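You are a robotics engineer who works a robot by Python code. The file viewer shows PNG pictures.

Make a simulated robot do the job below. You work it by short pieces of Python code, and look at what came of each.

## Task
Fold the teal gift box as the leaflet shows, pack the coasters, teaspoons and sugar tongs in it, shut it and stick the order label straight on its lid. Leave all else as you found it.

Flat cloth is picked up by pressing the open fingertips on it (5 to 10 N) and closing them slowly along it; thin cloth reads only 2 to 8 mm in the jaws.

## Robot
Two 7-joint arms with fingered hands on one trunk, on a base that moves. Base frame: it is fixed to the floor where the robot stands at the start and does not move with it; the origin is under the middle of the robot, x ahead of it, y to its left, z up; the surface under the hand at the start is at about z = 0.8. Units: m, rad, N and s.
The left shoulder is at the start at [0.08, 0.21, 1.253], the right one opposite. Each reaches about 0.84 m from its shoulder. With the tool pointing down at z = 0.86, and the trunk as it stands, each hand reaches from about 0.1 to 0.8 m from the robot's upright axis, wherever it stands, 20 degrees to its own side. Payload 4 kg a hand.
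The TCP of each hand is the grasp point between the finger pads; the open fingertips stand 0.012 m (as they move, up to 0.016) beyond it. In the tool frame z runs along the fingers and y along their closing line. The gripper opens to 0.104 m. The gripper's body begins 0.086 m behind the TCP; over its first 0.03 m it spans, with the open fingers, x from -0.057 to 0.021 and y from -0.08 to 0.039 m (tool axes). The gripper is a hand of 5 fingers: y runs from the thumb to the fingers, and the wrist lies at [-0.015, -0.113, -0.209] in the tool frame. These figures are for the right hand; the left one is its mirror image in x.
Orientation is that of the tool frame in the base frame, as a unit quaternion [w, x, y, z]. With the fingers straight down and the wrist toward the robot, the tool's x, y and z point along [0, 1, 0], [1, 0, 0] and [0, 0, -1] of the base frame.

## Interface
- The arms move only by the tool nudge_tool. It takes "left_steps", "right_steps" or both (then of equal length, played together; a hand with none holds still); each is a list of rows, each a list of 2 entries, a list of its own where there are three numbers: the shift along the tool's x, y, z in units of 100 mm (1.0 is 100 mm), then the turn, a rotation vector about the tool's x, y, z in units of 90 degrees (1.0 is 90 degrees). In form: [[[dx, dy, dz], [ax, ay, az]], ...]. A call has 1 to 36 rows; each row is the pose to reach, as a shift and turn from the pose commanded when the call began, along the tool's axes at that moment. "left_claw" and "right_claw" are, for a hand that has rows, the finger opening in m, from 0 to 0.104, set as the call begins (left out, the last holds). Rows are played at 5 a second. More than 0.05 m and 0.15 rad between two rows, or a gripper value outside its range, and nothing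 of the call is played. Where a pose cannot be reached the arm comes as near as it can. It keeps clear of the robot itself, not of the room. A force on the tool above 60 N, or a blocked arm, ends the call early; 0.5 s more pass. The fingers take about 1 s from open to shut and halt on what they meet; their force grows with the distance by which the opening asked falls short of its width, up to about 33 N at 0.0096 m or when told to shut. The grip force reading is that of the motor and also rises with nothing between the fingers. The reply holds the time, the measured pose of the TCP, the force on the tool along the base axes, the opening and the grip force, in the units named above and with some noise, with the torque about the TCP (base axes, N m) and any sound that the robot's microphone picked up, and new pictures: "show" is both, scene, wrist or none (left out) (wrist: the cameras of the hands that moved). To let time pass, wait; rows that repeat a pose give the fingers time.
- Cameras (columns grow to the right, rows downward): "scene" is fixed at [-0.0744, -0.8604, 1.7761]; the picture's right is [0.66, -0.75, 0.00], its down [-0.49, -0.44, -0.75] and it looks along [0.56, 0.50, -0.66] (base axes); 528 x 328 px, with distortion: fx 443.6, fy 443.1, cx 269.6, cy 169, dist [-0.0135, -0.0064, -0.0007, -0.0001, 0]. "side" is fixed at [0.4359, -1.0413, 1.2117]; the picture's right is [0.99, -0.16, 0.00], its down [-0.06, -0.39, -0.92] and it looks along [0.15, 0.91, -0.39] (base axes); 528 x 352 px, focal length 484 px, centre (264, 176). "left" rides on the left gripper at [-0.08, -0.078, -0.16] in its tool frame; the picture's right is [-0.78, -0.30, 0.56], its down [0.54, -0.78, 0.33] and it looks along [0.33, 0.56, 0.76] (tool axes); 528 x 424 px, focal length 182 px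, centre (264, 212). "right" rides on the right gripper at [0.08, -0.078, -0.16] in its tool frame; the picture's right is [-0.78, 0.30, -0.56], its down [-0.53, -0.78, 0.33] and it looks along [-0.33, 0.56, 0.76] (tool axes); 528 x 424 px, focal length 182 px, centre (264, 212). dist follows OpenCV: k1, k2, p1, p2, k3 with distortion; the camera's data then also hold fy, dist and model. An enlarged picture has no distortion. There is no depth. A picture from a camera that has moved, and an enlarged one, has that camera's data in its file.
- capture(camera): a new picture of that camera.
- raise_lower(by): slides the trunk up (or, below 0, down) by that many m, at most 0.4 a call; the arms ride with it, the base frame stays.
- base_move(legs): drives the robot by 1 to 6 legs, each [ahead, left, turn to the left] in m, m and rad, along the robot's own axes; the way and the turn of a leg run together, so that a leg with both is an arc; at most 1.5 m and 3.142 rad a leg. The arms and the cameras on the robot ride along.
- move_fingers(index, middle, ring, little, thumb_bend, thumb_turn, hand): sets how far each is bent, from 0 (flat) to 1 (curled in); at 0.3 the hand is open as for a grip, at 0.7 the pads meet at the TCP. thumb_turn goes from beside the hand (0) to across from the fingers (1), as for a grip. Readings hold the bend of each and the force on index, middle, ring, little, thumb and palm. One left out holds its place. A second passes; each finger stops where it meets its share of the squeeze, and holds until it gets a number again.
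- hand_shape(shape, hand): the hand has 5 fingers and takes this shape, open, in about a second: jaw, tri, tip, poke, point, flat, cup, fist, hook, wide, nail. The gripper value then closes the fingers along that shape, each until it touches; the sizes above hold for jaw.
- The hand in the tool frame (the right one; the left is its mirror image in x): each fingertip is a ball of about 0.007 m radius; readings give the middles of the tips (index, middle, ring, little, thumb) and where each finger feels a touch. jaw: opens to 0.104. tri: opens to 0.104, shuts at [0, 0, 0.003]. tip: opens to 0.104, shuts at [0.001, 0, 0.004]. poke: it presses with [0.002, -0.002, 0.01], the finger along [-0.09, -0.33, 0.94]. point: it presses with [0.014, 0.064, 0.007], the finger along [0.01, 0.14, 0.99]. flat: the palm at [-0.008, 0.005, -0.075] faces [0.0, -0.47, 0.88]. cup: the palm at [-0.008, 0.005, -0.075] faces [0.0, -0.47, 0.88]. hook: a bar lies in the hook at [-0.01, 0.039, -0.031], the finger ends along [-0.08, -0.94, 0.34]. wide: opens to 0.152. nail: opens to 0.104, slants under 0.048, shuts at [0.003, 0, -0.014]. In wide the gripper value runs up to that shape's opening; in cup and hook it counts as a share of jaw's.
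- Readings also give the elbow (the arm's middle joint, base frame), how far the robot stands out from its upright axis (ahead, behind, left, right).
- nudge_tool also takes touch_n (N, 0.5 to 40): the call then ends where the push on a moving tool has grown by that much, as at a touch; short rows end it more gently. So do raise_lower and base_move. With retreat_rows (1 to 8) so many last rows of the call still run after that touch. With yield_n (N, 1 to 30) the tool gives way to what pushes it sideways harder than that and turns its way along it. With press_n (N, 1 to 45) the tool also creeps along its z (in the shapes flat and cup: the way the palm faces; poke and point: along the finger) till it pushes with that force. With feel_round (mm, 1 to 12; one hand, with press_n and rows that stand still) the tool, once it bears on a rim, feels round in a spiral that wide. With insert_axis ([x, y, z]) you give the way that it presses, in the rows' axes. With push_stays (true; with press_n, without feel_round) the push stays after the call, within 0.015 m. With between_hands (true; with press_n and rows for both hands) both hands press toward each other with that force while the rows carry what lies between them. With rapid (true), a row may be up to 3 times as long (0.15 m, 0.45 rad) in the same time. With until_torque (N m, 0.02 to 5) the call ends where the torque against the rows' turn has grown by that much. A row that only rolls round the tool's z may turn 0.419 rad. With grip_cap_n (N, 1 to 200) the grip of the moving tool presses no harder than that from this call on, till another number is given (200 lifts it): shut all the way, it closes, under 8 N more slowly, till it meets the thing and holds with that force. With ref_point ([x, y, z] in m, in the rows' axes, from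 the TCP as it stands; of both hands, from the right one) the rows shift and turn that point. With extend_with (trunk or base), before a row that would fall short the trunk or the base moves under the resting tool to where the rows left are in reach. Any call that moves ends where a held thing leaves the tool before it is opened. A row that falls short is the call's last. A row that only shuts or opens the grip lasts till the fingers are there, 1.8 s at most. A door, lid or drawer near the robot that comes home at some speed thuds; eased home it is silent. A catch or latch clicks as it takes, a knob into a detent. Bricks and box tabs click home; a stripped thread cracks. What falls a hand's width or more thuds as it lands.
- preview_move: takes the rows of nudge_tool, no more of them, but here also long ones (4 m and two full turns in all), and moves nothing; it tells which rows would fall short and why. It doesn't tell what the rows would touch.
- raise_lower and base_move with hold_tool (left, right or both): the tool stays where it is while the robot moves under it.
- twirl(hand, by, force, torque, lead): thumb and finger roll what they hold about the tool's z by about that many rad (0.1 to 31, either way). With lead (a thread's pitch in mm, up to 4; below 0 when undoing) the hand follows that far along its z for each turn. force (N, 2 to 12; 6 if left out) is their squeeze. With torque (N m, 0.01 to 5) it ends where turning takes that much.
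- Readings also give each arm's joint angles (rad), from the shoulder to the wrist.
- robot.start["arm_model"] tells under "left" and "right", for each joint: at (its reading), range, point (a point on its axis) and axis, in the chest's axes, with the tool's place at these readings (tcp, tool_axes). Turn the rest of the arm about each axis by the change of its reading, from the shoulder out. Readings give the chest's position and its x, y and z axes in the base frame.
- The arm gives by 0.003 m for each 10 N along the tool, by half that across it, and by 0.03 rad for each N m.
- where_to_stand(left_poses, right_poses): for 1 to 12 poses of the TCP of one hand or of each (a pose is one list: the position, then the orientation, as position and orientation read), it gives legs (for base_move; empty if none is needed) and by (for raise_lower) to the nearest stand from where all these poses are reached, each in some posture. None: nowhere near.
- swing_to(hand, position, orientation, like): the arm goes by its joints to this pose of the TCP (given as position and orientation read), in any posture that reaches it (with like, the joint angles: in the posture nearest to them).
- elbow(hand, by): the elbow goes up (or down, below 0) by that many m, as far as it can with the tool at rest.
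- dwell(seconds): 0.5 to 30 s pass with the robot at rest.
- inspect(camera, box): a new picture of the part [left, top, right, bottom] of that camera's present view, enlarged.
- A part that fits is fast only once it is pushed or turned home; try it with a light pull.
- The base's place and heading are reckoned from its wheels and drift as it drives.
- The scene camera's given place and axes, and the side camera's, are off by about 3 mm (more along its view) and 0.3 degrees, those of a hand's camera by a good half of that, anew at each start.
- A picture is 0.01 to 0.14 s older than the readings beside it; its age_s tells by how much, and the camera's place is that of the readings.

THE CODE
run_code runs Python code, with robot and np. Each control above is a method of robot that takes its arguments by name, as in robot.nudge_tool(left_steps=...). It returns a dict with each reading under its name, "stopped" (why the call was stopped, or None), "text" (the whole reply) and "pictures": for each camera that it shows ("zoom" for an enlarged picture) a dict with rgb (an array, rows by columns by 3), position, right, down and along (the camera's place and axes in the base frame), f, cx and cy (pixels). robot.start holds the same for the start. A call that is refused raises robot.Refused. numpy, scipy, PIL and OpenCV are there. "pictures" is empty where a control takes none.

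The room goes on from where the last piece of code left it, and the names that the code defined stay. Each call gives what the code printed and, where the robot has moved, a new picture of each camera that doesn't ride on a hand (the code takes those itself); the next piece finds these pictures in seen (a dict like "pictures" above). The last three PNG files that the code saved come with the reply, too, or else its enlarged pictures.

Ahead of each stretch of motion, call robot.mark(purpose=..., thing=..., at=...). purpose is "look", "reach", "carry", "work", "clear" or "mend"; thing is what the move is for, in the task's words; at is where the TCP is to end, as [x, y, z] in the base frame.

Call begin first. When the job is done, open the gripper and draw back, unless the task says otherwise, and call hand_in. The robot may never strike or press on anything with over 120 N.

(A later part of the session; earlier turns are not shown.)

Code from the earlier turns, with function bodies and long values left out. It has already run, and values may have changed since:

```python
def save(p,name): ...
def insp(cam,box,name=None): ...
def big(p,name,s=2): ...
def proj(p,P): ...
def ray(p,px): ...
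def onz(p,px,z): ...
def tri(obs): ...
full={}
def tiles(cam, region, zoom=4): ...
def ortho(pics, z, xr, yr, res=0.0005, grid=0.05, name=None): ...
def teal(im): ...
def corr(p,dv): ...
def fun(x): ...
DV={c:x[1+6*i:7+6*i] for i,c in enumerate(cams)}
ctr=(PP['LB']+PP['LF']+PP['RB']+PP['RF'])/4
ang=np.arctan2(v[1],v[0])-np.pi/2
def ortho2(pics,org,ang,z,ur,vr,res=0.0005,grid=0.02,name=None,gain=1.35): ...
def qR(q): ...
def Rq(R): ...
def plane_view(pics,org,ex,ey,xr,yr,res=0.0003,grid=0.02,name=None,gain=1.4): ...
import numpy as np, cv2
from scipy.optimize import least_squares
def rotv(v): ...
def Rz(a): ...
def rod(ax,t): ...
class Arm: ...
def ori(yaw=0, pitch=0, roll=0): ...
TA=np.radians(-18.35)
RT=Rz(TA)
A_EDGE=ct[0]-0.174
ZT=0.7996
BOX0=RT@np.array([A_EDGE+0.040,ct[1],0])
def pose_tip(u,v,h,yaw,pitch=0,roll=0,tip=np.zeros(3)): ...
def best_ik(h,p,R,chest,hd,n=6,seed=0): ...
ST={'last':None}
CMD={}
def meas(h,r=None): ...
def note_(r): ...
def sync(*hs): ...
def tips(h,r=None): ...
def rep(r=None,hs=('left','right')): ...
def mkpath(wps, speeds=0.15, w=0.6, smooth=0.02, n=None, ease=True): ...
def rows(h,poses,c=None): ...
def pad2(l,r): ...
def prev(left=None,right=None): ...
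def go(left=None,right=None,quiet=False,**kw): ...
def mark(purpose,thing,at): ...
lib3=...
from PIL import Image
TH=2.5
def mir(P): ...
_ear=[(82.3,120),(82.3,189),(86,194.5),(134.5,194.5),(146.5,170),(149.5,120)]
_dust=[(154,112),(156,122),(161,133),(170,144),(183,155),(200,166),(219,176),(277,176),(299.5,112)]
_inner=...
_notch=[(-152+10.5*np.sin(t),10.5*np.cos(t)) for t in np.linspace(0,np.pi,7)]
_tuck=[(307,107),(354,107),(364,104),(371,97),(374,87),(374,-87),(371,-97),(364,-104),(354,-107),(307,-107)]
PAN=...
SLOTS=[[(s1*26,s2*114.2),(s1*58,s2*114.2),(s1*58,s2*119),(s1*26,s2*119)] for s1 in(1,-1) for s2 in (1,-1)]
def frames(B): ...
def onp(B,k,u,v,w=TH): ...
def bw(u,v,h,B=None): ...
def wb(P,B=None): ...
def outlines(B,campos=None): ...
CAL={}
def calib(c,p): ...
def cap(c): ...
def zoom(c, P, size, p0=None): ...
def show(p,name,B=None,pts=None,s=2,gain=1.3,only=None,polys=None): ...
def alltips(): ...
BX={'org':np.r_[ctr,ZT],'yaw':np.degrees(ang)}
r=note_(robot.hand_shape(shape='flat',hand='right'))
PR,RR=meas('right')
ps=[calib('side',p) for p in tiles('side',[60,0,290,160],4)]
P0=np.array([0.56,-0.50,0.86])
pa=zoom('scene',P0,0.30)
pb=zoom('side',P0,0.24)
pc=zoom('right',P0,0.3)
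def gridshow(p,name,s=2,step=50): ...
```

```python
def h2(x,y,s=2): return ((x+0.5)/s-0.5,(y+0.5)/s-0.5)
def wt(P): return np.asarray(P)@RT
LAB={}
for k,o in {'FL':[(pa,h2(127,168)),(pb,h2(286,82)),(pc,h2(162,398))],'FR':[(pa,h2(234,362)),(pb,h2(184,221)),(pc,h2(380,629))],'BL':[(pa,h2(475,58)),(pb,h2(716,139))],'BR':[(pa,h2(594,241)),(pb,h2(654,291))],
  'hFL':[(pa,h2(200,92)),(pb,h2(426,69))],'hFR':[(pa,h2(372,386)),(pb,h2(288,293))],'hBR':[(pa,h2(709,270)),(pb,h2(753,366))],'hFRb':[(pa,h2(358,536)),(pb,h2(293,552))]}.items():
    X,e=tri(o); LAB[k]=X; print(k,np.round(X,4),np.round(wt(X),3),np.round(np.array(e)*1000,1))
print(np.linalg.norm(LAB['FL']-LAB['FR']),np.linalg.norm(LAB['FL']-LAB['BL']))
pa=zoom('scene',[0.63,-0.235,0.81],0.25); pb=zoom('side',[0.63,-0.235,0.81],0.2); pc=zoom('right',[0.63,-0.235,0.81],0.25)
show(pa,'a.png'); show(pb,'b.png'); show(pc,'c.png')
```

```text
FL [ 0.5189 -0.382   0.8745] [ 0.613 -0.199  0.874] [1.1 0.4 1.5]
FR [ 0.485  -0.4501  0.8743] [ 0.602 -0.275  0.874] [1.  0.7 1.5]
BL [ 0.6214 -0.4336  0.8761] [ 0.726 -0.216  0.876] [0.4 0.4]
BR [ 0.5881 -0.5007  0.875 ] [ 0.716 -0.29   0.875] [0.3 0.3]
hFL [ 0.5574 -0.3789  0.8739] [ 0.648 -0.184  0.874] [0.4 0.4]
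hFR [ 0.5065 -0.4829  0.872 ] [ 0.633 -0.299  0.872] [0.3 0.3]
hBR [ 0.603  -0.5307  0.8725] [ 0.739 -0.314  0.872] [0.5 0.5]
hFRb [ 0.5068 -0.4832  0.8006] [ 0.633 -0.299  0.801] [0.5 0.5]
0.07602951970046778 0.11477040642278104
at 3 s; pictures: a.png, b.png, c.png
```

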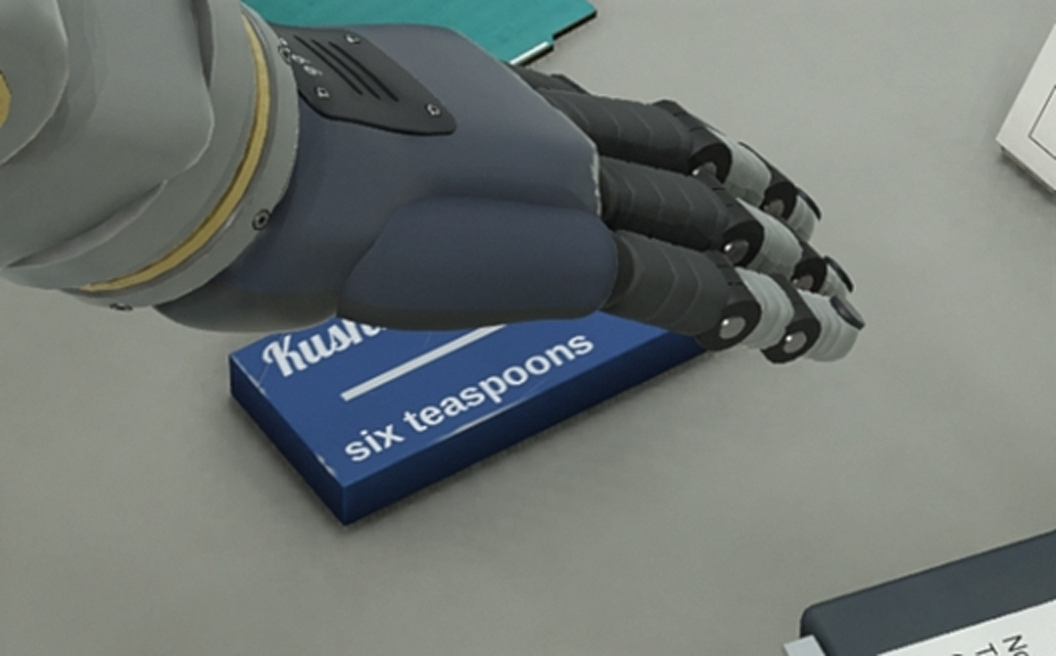

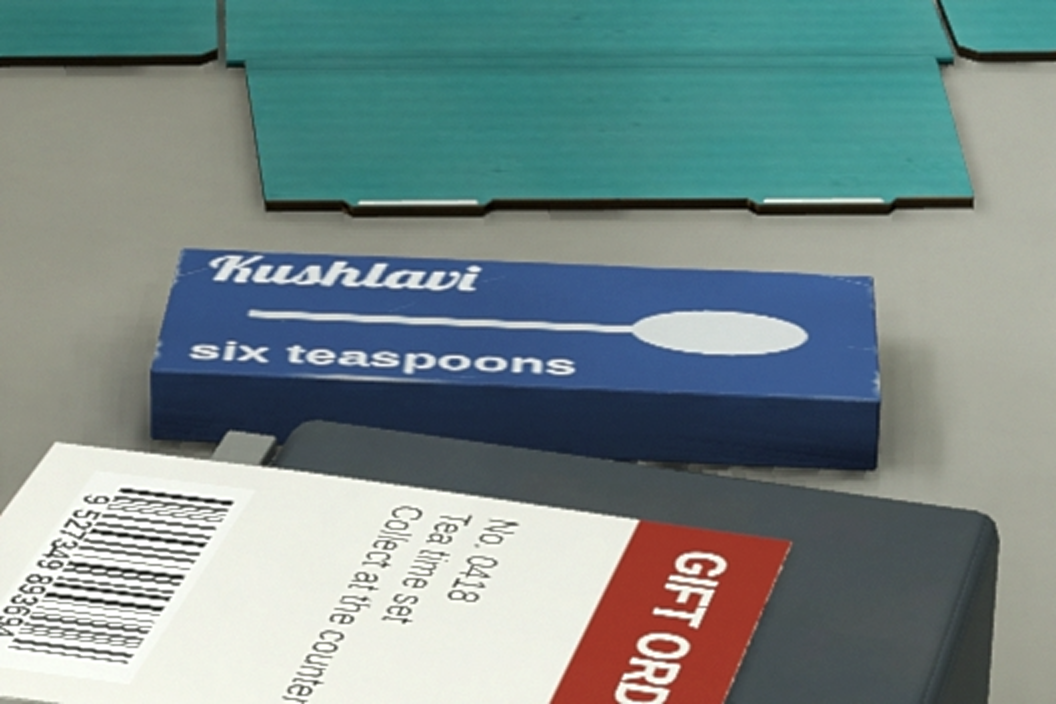

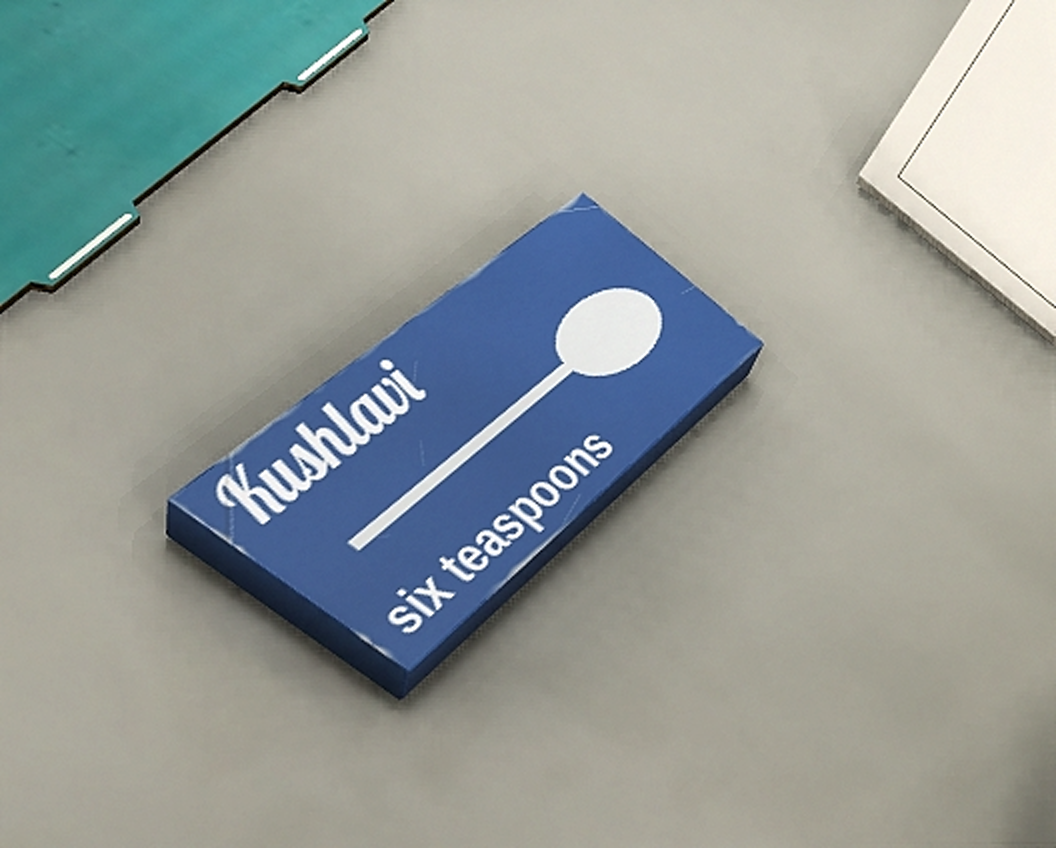

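```python
SP={}
for k,o in {'FL':[(pa,h2(230,354)),(pb,h2(182,249)),(pc,h2(168,501))],'FR':[(pa,h2(344,484)),(pb,h2(151,371)),(pc,h2(409,671))],'BL':[(pb,h2(873,277)),(pc,h2(584,194))],'BR':[(pb,h2(880,399)),(pc,h2(763,345))]}.items():
    X,e=tri(o); SP[k]=X; print(k,np.round(X,4),np.round(wt(X),3),np.round(np.array(e)*1000,1))
lib4=r'''
MCP=np.array([[10,31,-77],[-11,33,-79],[-31,27,-76],[-50,16,-76],[0,-25,-95]])/1000.
FL1=np.array([48,50,48,44,48.5])/1000.; FL2=np.array([40,45,43,36,50])/1000.
def hand_spheres(h,tp,nail=False):
    tp=np.array(tp,float).copy(); sx=1 if h=='right' else -1; tp[:,0]*=sx
    S=[]; 
    def seg(a,b,r0,r1,lab,n=None):
        a=np.array(a,float); b=np.array(b,float); n=n or max(2,int(np.linalg.norm(b-a)/0.005)+1)
        for t in np.linspace(0,1,n): S.append((*(a+(b-a)*t),r0+(r1-r0)*t,lab))
    for i in range(5):
        d=tp[i]-MCP[i]; L=np.linalg.norm(d); e=d/L
        n=np.array([0,e[2],-e[1]]); n/=np.linalg.norm(n)
        if i==4: n=-n
        l1,l2=FL1[i],FL2[i]
        if L>=l1+l2: x=L*l1/(l1+l2); y=0
        else: x=(l1*l1-l2*l2+L*L)/(2*L); y=np.sqrt(max(l1*l1-x*x,0))
        J=MCP[i]+e*x+n*y
        seg(MCP[i],J,0.009 if i<4 else 0.016,0.008 if i<4 else 0.011,i); seg(J,tp[i],0.008 if i<4 else 0.009,0.007,i)
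    for i in range(4): seg(MCP[i]+[0,-0.006,-0.004],[-0.015+0.55*(MCP[i][0]+0.02),-0.042,-0.112],0.012,0.022,5,7)
    seg([-0.015,-0.06,-0.14],[-0.015,-0.08,-0.166],0.034,0.046,6,3)
    seg([-0.015,-0.08,-0.166],[-0.015,-0.113,-0.209],0.046,0.062,6,3)
    seg([0.08,-0.08,-0.165],[0.084,-0.088,-0.175],0.022,0.022,7,2); seg([0.07,-0.088,-0.175],[0.02,-0.088,-0.175],0.012,0.012,7,3)
    S=np.array(S); S[:,0]*=sx; return S
NM=['index','middle','ring','little','thumb','palm','wrist','cam']
def wsph(S,pose): 
    p,R=pose; W=S.copy(); W[:,:3]=p+S[:,:3]@R.T; return W
def poly_dist(Q,poly):
    poly=np.array(poly,float); A=poly; Bv=np.roll(poly,-1,0)-A
    t=np.clip(((Q[:,None]-A)*Bv).sum(-1)/(Bv**2).sum(-1),0,1); d=np.linalg.norm(Q[:,None]-A-t[...,None]*Bv,axis=-1).min(1)
    y=Q[:,None,1]; x=Q[:,None,0]; Bn=A+Bv
    with np.errstate(all='ignore'): cr=((A[:,1]>y)!=(Bn[:,1]>y))&(x<A[:,0]+(y-A[:,1])*Bv[:,0]/Bv[:,1])
    return np.where(cr.sum(1)%2==1,0,d)
def box_clear(W,B):
    F=frames(B); out={}
    for k,(par,pt,ax,poly) in PAN.items():
        R,t=F[k]; L=(W[:,:3]-t)@R*1000
        d=np.hypot(poly_dist(L[:,:2],poly),np.maximum(np.abs(L[:,2]-TH/2)-TH/2,0))-W[:,3]*1000
        i=d.argmin(); out[k]=(d[i],NM[int(W[i,4])])
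    return out
OBS={}
def env_clear(W):
    out={}; L=W[:,:3]@RT
    for k,(lo,hi) in OBS.items():
        d=(np.linalg.norm(np.maximum(np.maximum(np.array(lo)-L,L-np.array(hi)),0),axis=1)-W[:,3])*1000
        i=d.argmin(); out[k]=(d[i],NM[int(W[i,4])])
    return out
def clr(h,pose,B,tp=None,lim=12,other=None,tag=''):
    S=hand_spheres(h,ST['last'][h+'_fingertips'] if tp is None else tp); W=wsph(S,pose)
    o={**box_clear(W,B),**env_clear(W)}
    if other is not None:
        d=(np.linalg.norm(W[:,None,:3]-other[None,:,:3],axis=-1)-W[:,None,3]-other[None,:,3])*1000; i,j=np.unravel_index(d.argmin(),d.shape)
        o['OTHER-'+NM[int(other[j,4])]]=(d[i,j]-20,NM[int(W[i,4])])
    print(tag,' '.join('%s:%s %.0f'%(k,v[1],v[0]) for k,v in sorted(o.items(),key=lambda kv:kv[1][0]) if v[0]<lim))
def hand_now(h): return wsph(hand_spheres(h,ST['last'][h+'_fingertips']),meas(h))
def pose_at(P,yaw,pitch=0,roll=0,tip=(0,0,0),B=None):
    B=B or BX; R=ori(B['yaw']+yaw,pitch,roll); return (bw(*P,B=B)-R@np.array(tip),R)
'''
open('lib4.py','w').write(lib4); exec(lib4)
OBS.update(table=([A_EDGE,-0.52,0.765],[1.1,0.81,ZT]),holder=([0.60,-0.315,0.8],[0.755,-0.183,0.877]),spoons=([0.595,-0.07,0.8],[0.735,-0.005,0.817]),
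  wall=([-1,0.81,0],[2,0.9,3]),leaflet=([0.80,-0.46,0.8],[1.1,-0.02,1.1]),tongs=([0.70,0.66,0.8],[0.84,0.76,0.82]))
BF={'org':BOX0.copy(),'yaw':np.degrees(TA)}
sync()
pL=pose_at((-24,15,2.5+10.5+10),0)
FTR=np.array([-0.0108,0.106,-0.019])
pR=pose_at((120,-225,70),78,15,0,FTR,B=BF)
L=mkpath([CMD['left'],pose_at((-24,15,70),0),pL],[0.16,0.10],smooth=0.03)
Rr=mkpath([CMD['right'],pR],0.12,w=0.6,smooth=0.02)
L=mkpath([CMD['left'],pose_at((-24,15,70),0),pL],[0.16,0.10],smooth=0.03,n=len(Rr))
print(len(L),len(Rr))
for i in range(0,len(Rr),3): clr('right',Rr[i],BX,lim=60,other=wsph(hand_spheres('left',ST['last']['left_fingertips']),L[i]),tag=str(i))
clr('right',Rr[-1],BX,lim=60,other=wsph(hand_spheres('left',ST['last']['left_fingertips']),L[-1]),tag='end')
prev(L,Rr)
```

```text
FL [ 0.5701 -0.1842  0.8138] [0.599 0.005 0.814] [0.7 0.3 1. ]
FR [ 0.5562 -0.2366  0.8139] [ 0.602 -0.049  0.814] [1.1 0.2 1.1]
BL [ 0.6996 -0.22    0.8139] [0.733 0.011 0.814] [0.6 0.6]
BR [ 0.6852 -0.2722  0.814 ] [ 0.736 -0.043  0.814] [0.9 0.9]
16 16
0 
3 
6 
9 
12 
15 innerR:ring 54 table:ring 57 stripR:middle 59
end innerR:ring 54 table:ring 57 stripR:middle 59
preview: every row is in reach
left fingertips at the last pose, as now bent (base frame): [[0.745, 0.126, 0.819], [0.749, 0.143, 0.818], [0.752, 0.16, 0.822], [0.751, 0.175, 0.841], [0.63, 0.15, 0.82]]
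right fingertips at the last pose, as now bent (base frame): [[0.6, -0.086, 0.868], [0.623, -0.089, 0.864], [0.636, -0.109, 0.863], [0.646, -0.137, 0.876], [0.546, -0.109, 0.88]]
at 3 s; pictures: scene, side
```

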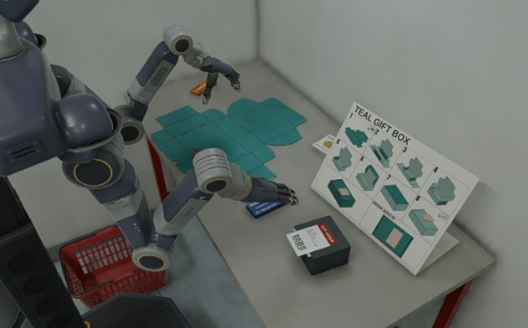

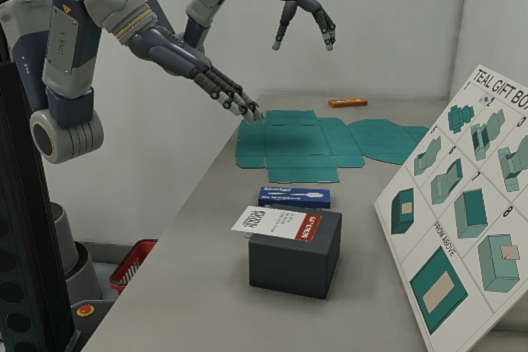

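```python
mark('reach','teal gift box',pL[0])
r=go(L,Rr,left_claw=0.074)
print(r['left_fingertips'],r['right_fingertips'],r['left_elbow'],r['right_elbow'])
print(np.round(wb(tips('left')),1))
show(cap('left'),'a.png',BX,alltips()); show(cap('right'),'b.png',BX,alltips())
```

```text
left rows 16 err mm [0.7 0.9 0.6] deg [-0.3  0.   0.1]
right rows 16 err mm [-2.3 -0.2  0.4] deg [0.1 0.1 0.2]
t 7.3 stopped None
  left p [0.6892 0.1415 0.8232] F [0.6, -0.4, 1.1] w 0.0772 ff [0.0, 0.1, 0.1, 0.0, 0.0, 0.0] q [ 0.02  0.2  -0.    1.56  0.   -1.12  0.01]
  right p [ 0.565  -0.1659  0.8242] F [0.5, -0.5, 0.4] w 0.0001 ff [0.0, 0.0, 0.0, 0.0, 0.0, 0.0] q [ 0.16  0.22  0.05  1.42  0.89 -1.51 -1.43]
  > left joints allow a turn about the tool's z of: [2.793, -2.793]
  > right joints allow a turn about the tool's z of: [3.142, -2.269]
[[-0.0057, 0.0444, 0.0035], [0.0109, 0.0438, 0.0039], [0.0269, 0.0451, 0.0001], [0.0426, 0.0462, -0.014], [0.0001, -0.0458, 0.0031]] [[0.0127, 0.094, -0.0205], [-0.0108, 0.1059, -0.0188], [-0.0331, 0.0976, -0.0237], [-0.0549, 0.0765, -0.0358], [0.0399, 0.0569, -0.0475]] [0.2888, 0.2182, 0.9571] [0.2203, -0.2018, 0.9539]
[[ 21.   10.4  20.2]
 [ 20.3  27.   19.7]
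 [ 21.6  43.   23.4]
 [ 22.6  58.8  37.4]
 [-69.3  16.   20.5]]
at 7 s; pictures: scene, side, a.png, b.png
```

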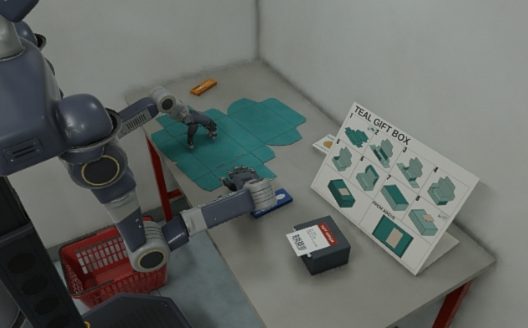

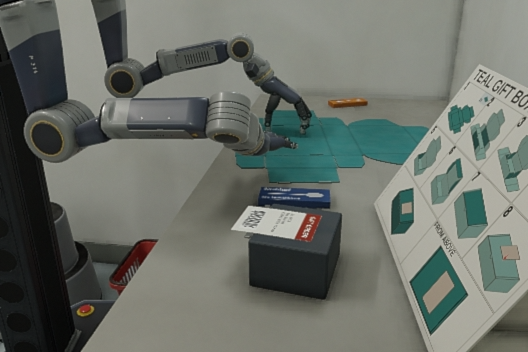

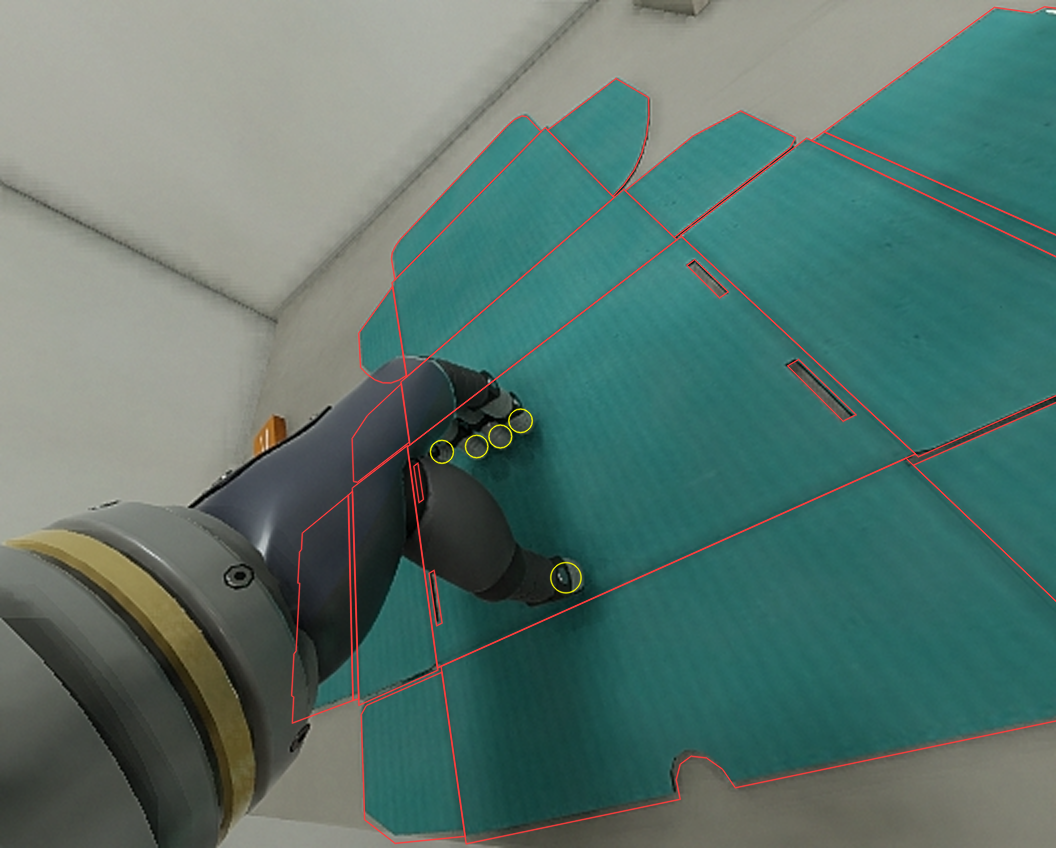

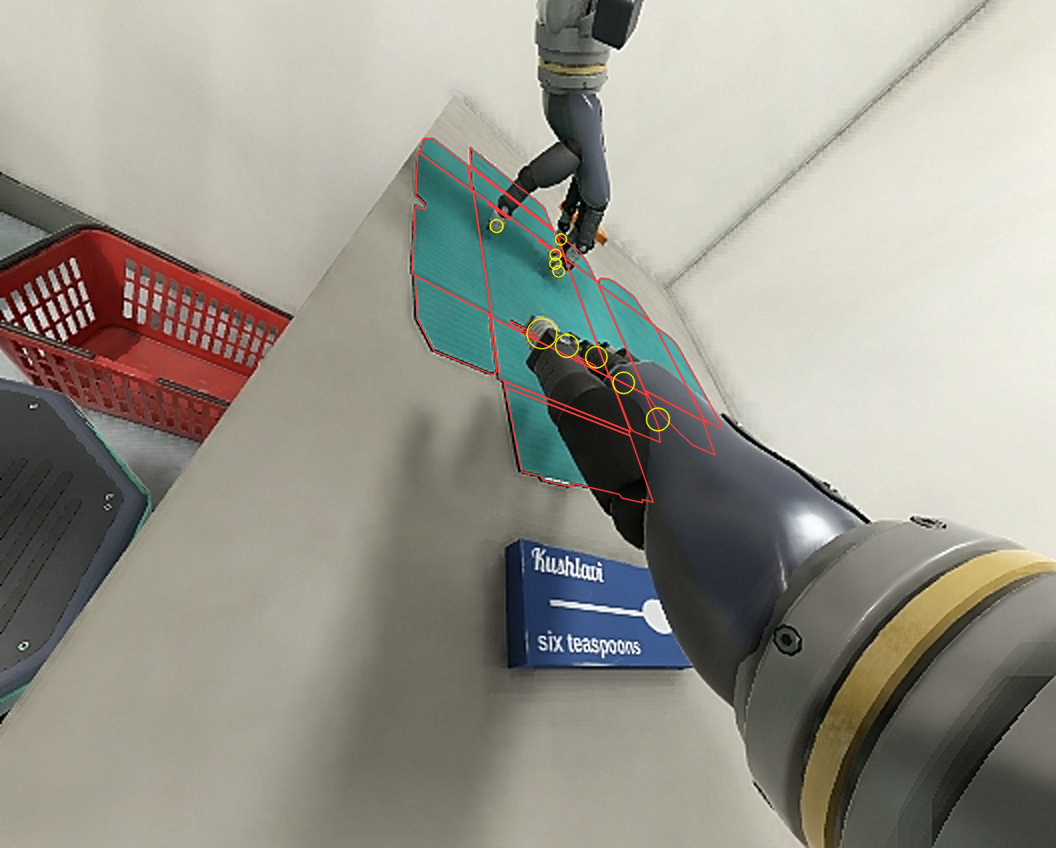

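```python
p,R=CMD['left']
L=[(p+[0,0,-d],R) for d in (0.004,0.008,0.010,0.012,0.0135,0.015)]
mark('reach','teal gift box',p+[0,0,-0.011])
r=go(L,touch_n=5)
print(np.round(wb(tips('left')),1)); print(r['left_moment'])
```

```text
left rows 6 err mm [-0.2  1.4  7.4] deg [-0.  -0.2  0.1]
t 8.9 stopped stopped in row 5 (left hand): the force on the tool changed by as much as was asked; the commanded pose now lies on the row's line, as far along as the tool got
  left p [0.6883 0.142  0.815 ] F [-1.8, 0.2, 3.8] w 0.0588 ff [0.0, 0.0, 0.0, 0.1, 3.1, 0.0] q [ 0.02  0.2  -0.    1.54  0.   -1.09  0.01]
  > left joints allow a turn about the tool's z of: [2.618, -2.793]
  > stopped in row 5 (left hand): the force on the tool changed by as much as was asked; the commanded pose now lies on the row's line, as far along as the tool got
[[ 12.9  10.9  11.4]
 [ 16.1  27.6  12.4]
 [ 20.6  43.3  15.4]
 [ 21.6  59.   29.5]
 [-55.9  14.9  13. ]]
[0.04, 0.16, -0.02]
at 9 s; pictures: scene, side
```

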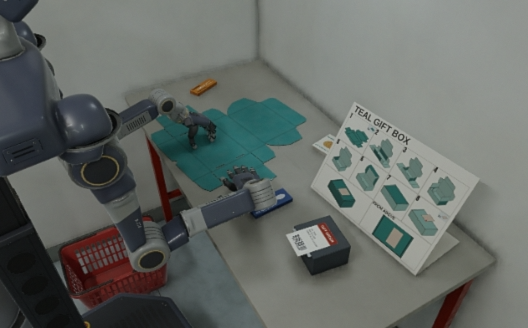

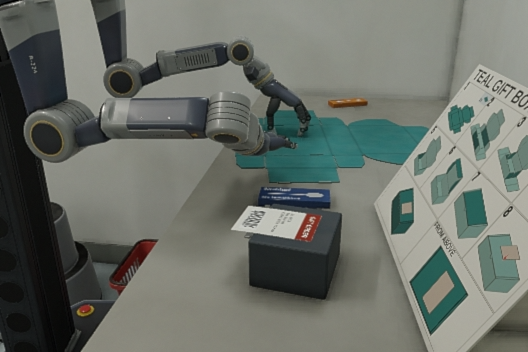

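```python
print(r['text'])
show(zoom('right',bw(-20,15,30),0.2),'a.png',None,tips('left'))
show(zoom('side',bw(-20,15,30),0.2),'b.png',None,tips('left'))
show(cap('left'),'c.png',BX,tips('left'))
```

```text
time: 8.9
left_position: [0.6883, 0.142, 0.815]
left_orientation: [0.001, 0.758, 0.652, 0.001]
left_ft_force: [-1.8, 0.2, 3.8]
left_moment: [0.04, 0.16, -0.02]
left_grip_width: 0.0588
left_grip_force: 9.9
left_shape: jaw
left_bend: [0.47, 0.45, 0.41, 0.41, 0.48, 0.99]
left_finger forces: [0.0, 0.0, 0.0, 0.1, 3.1, 0.0]
left_fingertips: [[-0.0055, 0.0373, 0.0041], [0.0112, 0.0405, 0.0031], [0.0269, 0.0451, 0.0001], [0.0426, 0.0462, -0.014], [-0.0014, -0.0315, 0.0023]]
left_touch: [-, -, -, -, [-0.0046, -0.0359, 0.0127]]
left_joint angles: [0.021, 0.195, -0.005, 1.543, 0.0, -1.086, 0.009]
left_elbow: [0.2881, 0.2209, 0.9534]
right_position: [0.5647, -0.1659, 0.8243]
right_orientation: [0.033, 0.258, 0.957, 0.127]
right_ft_force: [0.9, 0.0, 0.4]
right_moment: [0.01, 0.01, -0.01]
right_grip_width: 0.0001
right_grip_force: 0.1
right_shape: flat
right_bend: [0.01, 0.0, 0.0, 0.0, 0.7, 0.0]
right_finger forces: [0.0, 0.0, 0.1, 0.1, 0.1, 0.1]
right_fingertips: [[0.0127, 0.094, -0.0205], [-0.0108, 0.1059, -0.0188], [-0.0331, 0.0976, -0.0237], [-0.0549, 0.0765, -0.0358], [0.0399, 0.0569, -0.0475]]
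right_joint angles: [0.161, 0.22, 0.052, 1.422, 0.887, -1.504, -1.428]
right_elbow: [0.2203, -0.2022, 0.956]
left joints allow a turn about the tool's z of: [2.618, -2.793]
trunk travel left (down, up): [-0.628, 0.212]
robot x, y, heading: [0.1354, 0.0348, -0.171]
stands out: [0.598, 0.27, 0.276, 0.336]
chest position: [0.1354, 0.0322, 1.2529]
chest axes: [[0.9847, -0.1742, -0.0015], [0.1742, 0.9847, 0.0001], [0.0014, -0.0004, 1.0]]
stopped in row 5 (left hand): the force on the tool changed by as much as was asked; the commanded pose now lies on the row's line, as far along as the tool got
at 9 s; pictures: a.png, b.png, c.png
```

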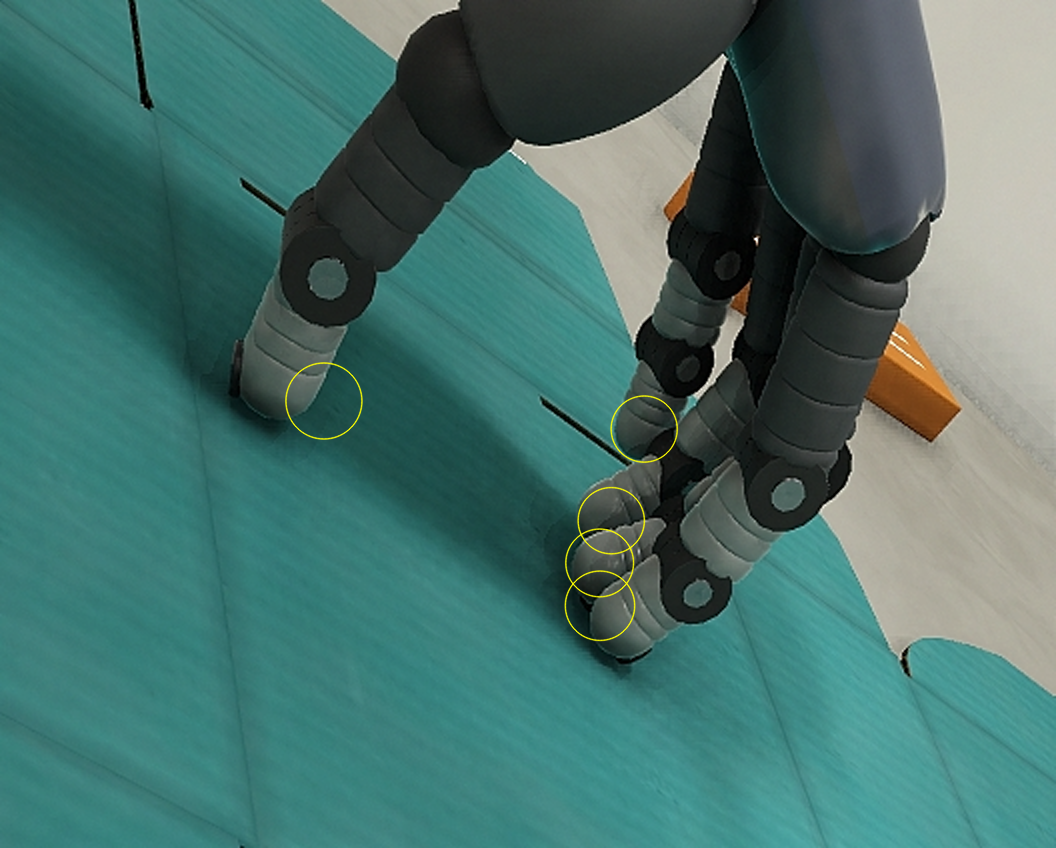

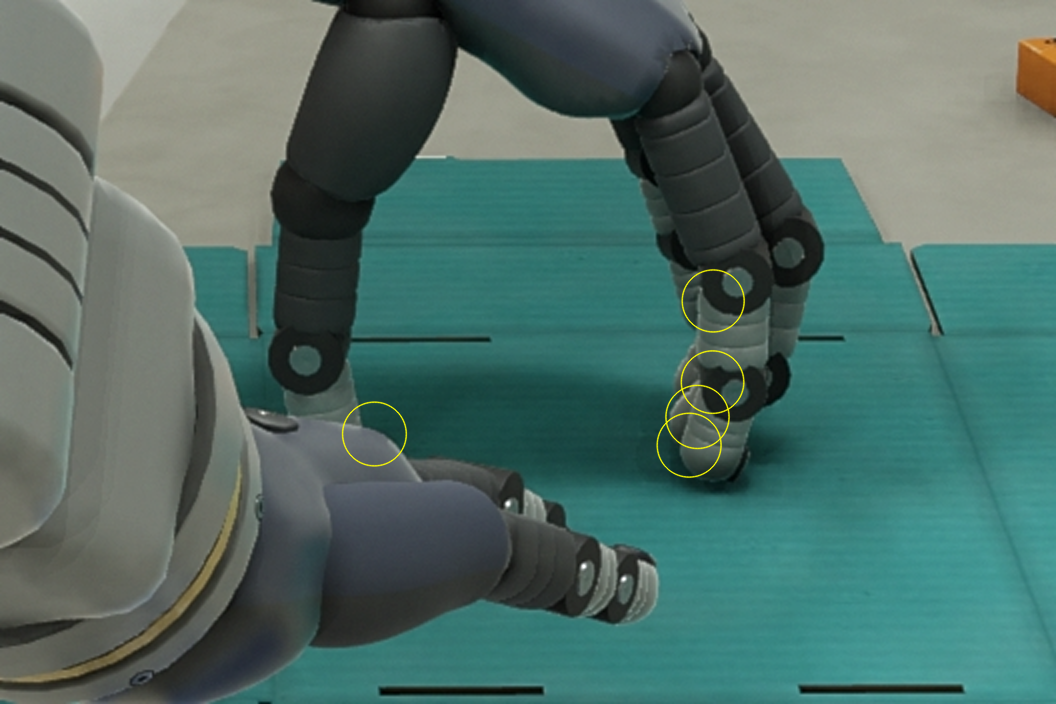

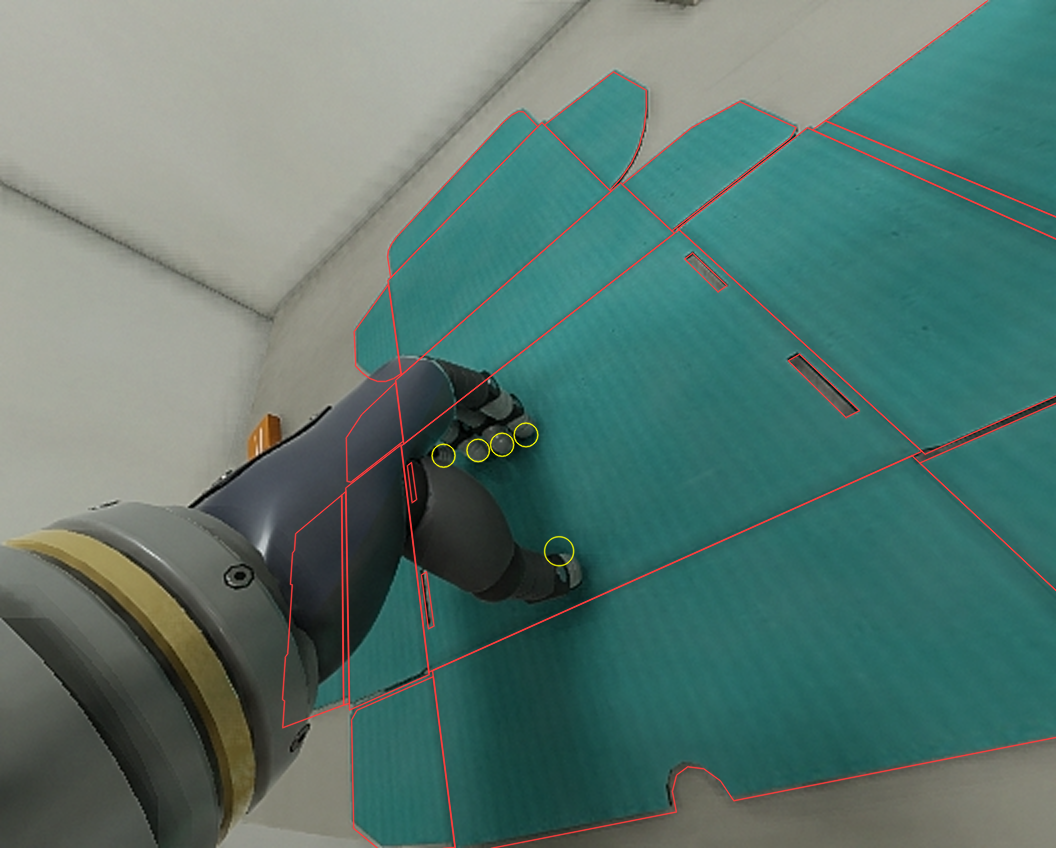

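```python
mark('work','teal gift box',CMD['left'][0])
r=note_(robot.move_fingers(hand='left',index=0.41,middle=0.41,ring=0.41,little=0.3,thumb_bend=0.41,thumb_turn=0.99))
rep(r,['left']); print(r['left_bend'],r.get('left_touch'),r['left_grip_force']); print(np.round(wb(tips('left')),1))
```

```text
t 10.4 stopped None
  left p [0.6886 0.1418 0.8147] F [0.2, 0.2, 2.6] w 0.0757 ff [0.0, 1.9, 0.0, 0.1, 0.1, 0.0] q [ 0.02  0.2  -0.01  1.54 -0.01 -1.09  0.01]
[0.41, 0.42, 0.41, 0.33, 0.41, 0.98] [None, [0.0085, 0.043, 0.0119], None, None, None] 1.5
[[ 21.2  10.5  10.9]
 [ 18.9  27.4  10.6]
 [ 20.9  43.2  15.1]
 [ 29.4  58.7  31.6]
 [-70.2  14.4  11.7]]
at 10 s; pictures: scene, side
```

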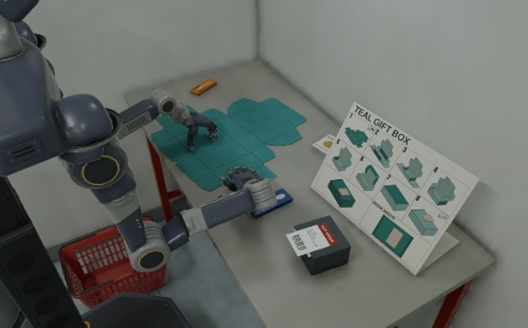

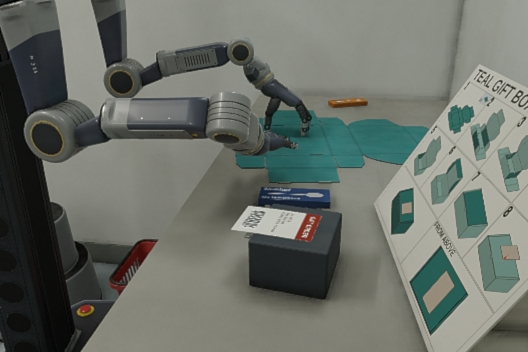

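```python
p,R=CMD['left']
R1=ori(BX['yaw'],1.0)
L=[(p+[0,0,-0.0012],ori(BX['yaw'],0.5)),(p+[0,0,-0.0024],R1)]
r=go(L)
print(r.get('left_touch'),r['left_moment']); print(np.round(wb(tips('left')),1))
```

```text
left rows 2 err mm [ 0.5 -0.7  1.3] deg [-0.2  0.4  0.1]
t 11.0 stopped None
  left p [0.6888 0.1413 0.8139] F [1.6, -0.3, 5.7] w 0.0756 ff [0.0, 2.1, 0.0, 0.0, 3.0, 0.1] q [ 0.02  0.19 -0.    1.54 -0.   -1.08  0.01]
  > left joints allow a turn about the tool's z of: [2.793, -2.793]
[None, [0.0094, 0.0421, 0.0115], None, None, [-0.0054, -0.0513, 0.0111]] [0.01, 0.05, -0.02]
[[ 21.5  10.   10.7]
 [ 18.1  26.5  10.5]
 [ 21.2  42.7  14.6]
 [ 29.5  58.3  31.1]
 [-69.9  13.9  10.4]]
at 11 s; pictures: scene, side
```

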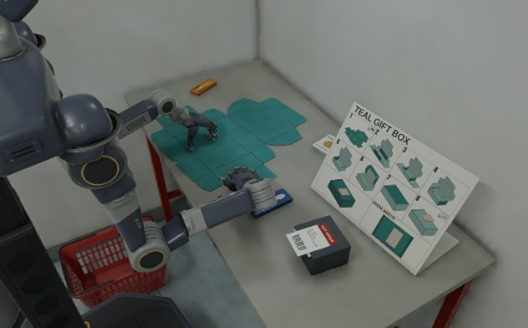

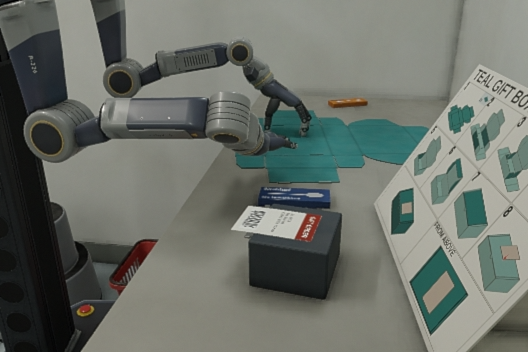

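```python
def carry_pose(pose,B0,B1):
    p,R=pose; Rr_=Rz(np.radians(B1['yaw']-B0['yaw'])); return (np.array(B1['org'])+Rr_@(p-np.array(B0['org'])),Rr_@R)
p,R=CMD['left']
p1,R1=carry_pose((p+[0,0,-0.0006],R),BX,BF)
L=mkpath([CMD['left'],(p1,R1)],0.06,smooth=0.008)
prev(L)
mark('work','teal gift box',p1)
r=go(L)
print(r.get('left_touch'))
BX=dict(BF)
show(cap('left'),'a.png',BX,alltips()); show(cap('right'),'b.png',BX,alltips())
```

```text
preview: every row is in reach
left fingertips at the last pose, as now bent (base frame): [[0.606, 0.167, 0.808], [0.609, 0.184, 0.808], [0.616, 0.198, 0.812], [0.629, 0.21, 0.829], [0.521, 0.2, 0.808]]
left rows 14 err mm [122.2 -46.3   3. ] deg [0.2 0.5 9.3]
t 11.9 stopped stopped in row 3 (left hand): the held thing left the tool; the commanded pose is now the measured one
  left p [0.6869 0.1412 0.815 ] F [0.0, -0.5, 0.5] w 0.0775 ff [0.1, 0.3, 0.0, 0.0, 0.0, 0.0] q [ 0.02  0.18 -0.01  1.55 -0.   -1.08  0.  ]
  > left joints allow a turn about the tool's z of: [2.967, -2.793]
  > stopped in row 3 (left hand): the held thing left the tool; the commanded pose is now the measured one
[None, [0.007, 0.0396, 0.012], None, None, None]
at 12 s; pictures: scene, side, a.png, b.png
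```

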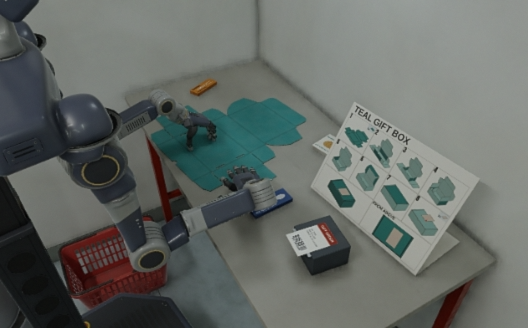

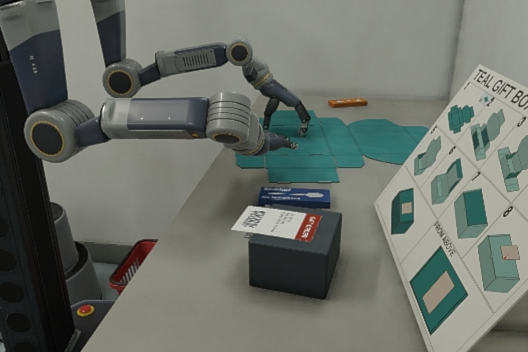

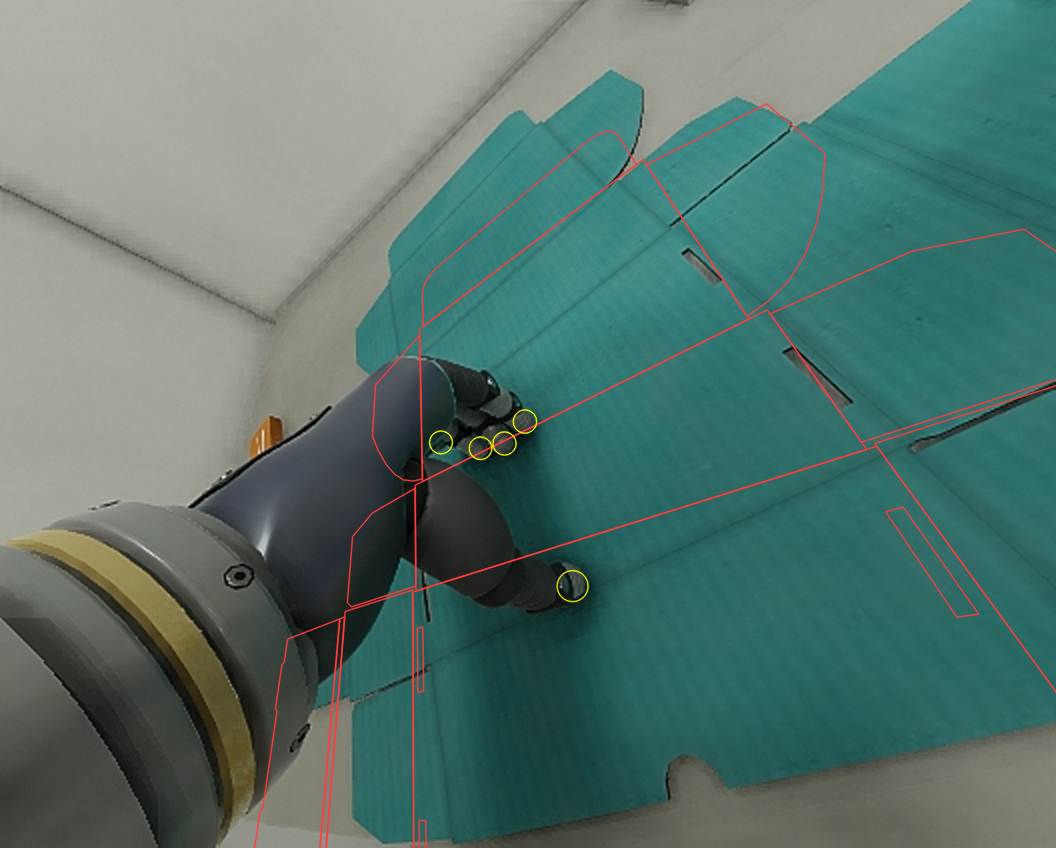

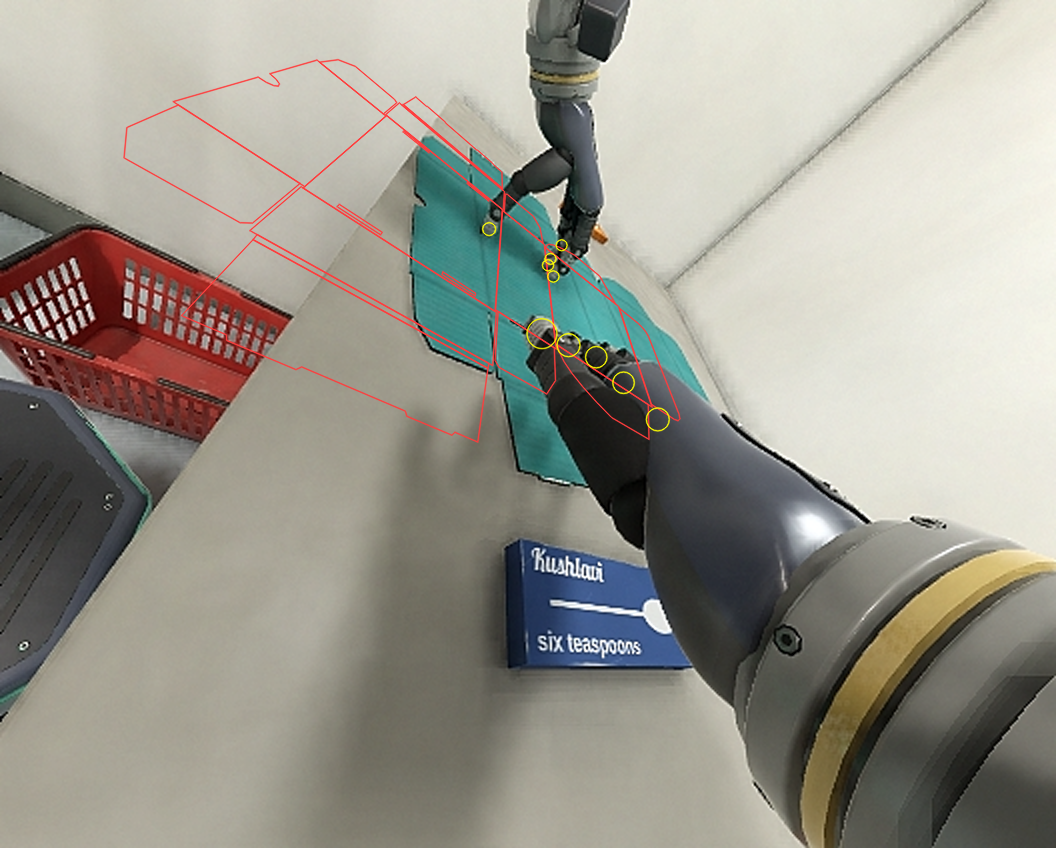

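```python
lib5=r'''
from scipy.ndimage import map_coordinates
def getp(B,names):
    return np.array([B['org'][0]*1000 if n=='x' else B['org'][1]*1000 if n=='y' else B['org'][2]*1000 if n=='z' else B.get(n,0) for n in names],float)
def setp(B,names,x):
    B=dict(B); B['org']=np.array(B['org'],float)
    for n,v in zip(names,x):
        if n in 'xyz': B['org']['xyz'.index(n)]=v/1000
        else: B[n]=float(v)
    return B
def fitpts(B,names,obs):
    x0=getp(B,names)
    def f(x):
        Bb=setp(B,names,x); return np.r_[np.concatenate([proj(p,onp(Bb,k,*uvw))[0]-np.array(px) for p,k,uvw,px in obs]),(x-x0)*0.005]
    s=least_squares(f,x0); print('fit',dict(zip(names,np.round(s.x,1))),'res',np.round(s.fun[:2*len(obs)],1)); return setp(B,names,s.x)
def occluded(P,cam,B,W=None):
    F=frames(B); occ=np.zeros(len(P),bool); D=P-cam; L=np.linalg.norm(D,axis=1)
    for k,(par,pt,ax,poly) in PAN.items():
        R,t=F[k]; c=(cam-t)@R*1000; q=(P-t)@R*1000
        with np.errstate(all='ignore'): s=(TH/2-c[2])/(q[:,2]-c[2])
        hit=c+s[:,None]*(q-c); ok=(s>0)&((1-s)*L>0.006)&np.isfinite(s)
        if ok.any():
            idx=np.where(ok)[0]; occ[idx[poly_dist(hit[idx,:2],poly)==0]]=True
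    if W is not None:
        E=D/L[:,None]; V=W[:,:3]-cam; keep=np.linalg.norm(V,axis=1)>W[:,3]+0.008; V=V[keep]; rr=W[keep,3]
        s=E@V.T; d2=(V**2).sum(1)[None]-s**2
        occ|=((s>0)&(s<L[:,None])&(d2<(rr[None]+0.003)**2)).any(1)
    return occ
def arm_spheres(h):
    r=ST['last']; p,R=meas(h); w=p+R@np.array([-0.015 if h=='right' else 0.015,-0.113,-0.209]); e=np.array(r[h+'_elbow'])
    return np.array([[*(w+(e-w)*t),0.06,8] for t in np.linspace(0,1,10)])
def refine(B,names,pics,only=None,rng=(6,3,2),verbose=True):
    W=np.vstack([hand_now('left'),hand_now('right'),arm_spheres('left'),arm_spheres('right')]); xi=getp(B,names)
    for rg in rng:
        data=[]
        F=frames(B)
        for p in pics:
            im=cv2.GaussianBlur(np.asarray(p['rgb']).astype(np.float32),(0,0),0.8); H,Wd=im.shape[:2]; cam=np.asarray(p['position'])
            for k,(par,pt,ax,poly) in PAN.items():
                if only and k not in only: continue
                R,t=F[k]; w=TH if (cam-(t+R@np.array([*np.mean(poly,0),0])/1000))@R[:,2]>0 else 0
                polys=[poly]+(SLOTS if k=='base' else [])
                Q=[];Dq=[]
                for pl in polys:
                    pl=np.array(pl,float)
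                    for a,b in zip(pl,np.roll(pl,-1,0)):
                        Ln=np.linalg.norm(b-a); n=int(Ln/6)
                        if Ln<9: continue
                        for s in (np.arange(n)+0.5)/n: Q.append([*(a+(b-a)*s),w]); Dq.append([*((b-a)/Ln),0])
                if not Q: continue
                Q=np.array(Q)/1000; Dq=np.array(Dq); P=t+Q@R.T
                ok=((P-cam)@p['along']>0.03); 
                if not ok.any(): continue
                Q=Q[ok];Dq=Dq[ok];P=P[ok]
                uv=proj(p,P); tv=proj(p,P+0.001*Dq@R.T)-uv; nv=np.stack([-tv[:,1],tv[:,0]],-1); nv/=np.linalg.norm(nv,axis=1)[:,None]+1e-9
                ok=(uv[:,0]>rg+2)&(uv[:,0]<Wd-rg-3)&(uv[:,1]>rg+2)&(uv[:,1]<H-rg-3)&~occluded(P,cam,B,W)
                if not ok.any(): continue
                Q=Q[ok];uv=uv[ok];nv=nv[ok]
                ss=np.arange(-rg-0.5,rg+0.51,0.25); S=uv[:,None]+ss[None,:,None]*nv[:,None]
                C=np.stack([map_coordinates(im[...,c],[S[...,1],S[...,0]],order=1) for c in range(3)],-1)
                ch=C[...,1]-C[...,0]
                G=np.abs(ch[:,4:]-ch[:,:-4])+0.25*np.abs(C[:,4:,1]-C[:,:-4,1]); sm=ss[2:-2]
                j=(G*np.exp(-(sm/(1.5*rg))**2)).argmax(1); g=G[np.arange(len(j)),j]
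                ok=(g>4)&(j>0)&(j<len(sm)-1)
                if ok.any(): data.append((p,k,Q[ok],uv[ok]+sm[j[ok]][:,None]*nv[ok],nv[ok],np.clip(g[ok]/15,0,1)))
        def f(x):
            Fb=frames(setp(B,names,x))
            return np.r_[np.concatenate([((proj(p,Fb[k][1]+Q@Fb[k][0].T)-m)*nv).sum(1)*w for p,k,Q,m,nv,w in data]),(x-xi)*0.03]
        s=least_squares(f,getp(B,names),loss='cauchy',f_scale=0.7); B=setp(B,names,s.x)
    if verbose: print('refine',{n:float(round(v,1)) for n,v in zip(names,s.x)},'n',len(s.fun),'med',round(float(np.median(np.abs(s.fun))),2))
    return B
'''
open('lib5.py','w').write(lib5); exec(lib5)
BX={'org':np.r_[ctr,ZT],'yaw':np.degrees(ang)}
pl=cap('left'); pr=zoom('right',bw(0,0,0),0.6); psd=zoom('side',bw(50,0,0),0.55); psc=zoom('scene',bw(50,0,0),0.7)
print(getp(BX,['x','y','yaw']))
for p in (pl,pr,psd,psc): refine(BX,['x','y','yaw'],[p])
BX=refine(BX,['x','y','yaw'],[pl,pr])
show(pl,'a.png',BX,alltips())
```

```text
[709.96368531 122.13686632  -8.72333717]
refine {'x': 712.2, 'y': 122.8, 'yaw': -9.2} n 288 med 0.25
refine {'x': 710.6, 'y': 123.8, 'yaw': -9.1} n 318 med 0.49
refine {'x': 709.5, 'y': 123.3, 'yaw': -8.9} n 336 med 0.26
refine {'x': 710.0, 'y': 123.3, 'yaw': -8.9} n 411 med 0.24
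refine {'x': 711.9, 'y': 122.8, 'yaw': -9.2} n 581 med 0.49
at 12 s; pictures: a.png
```

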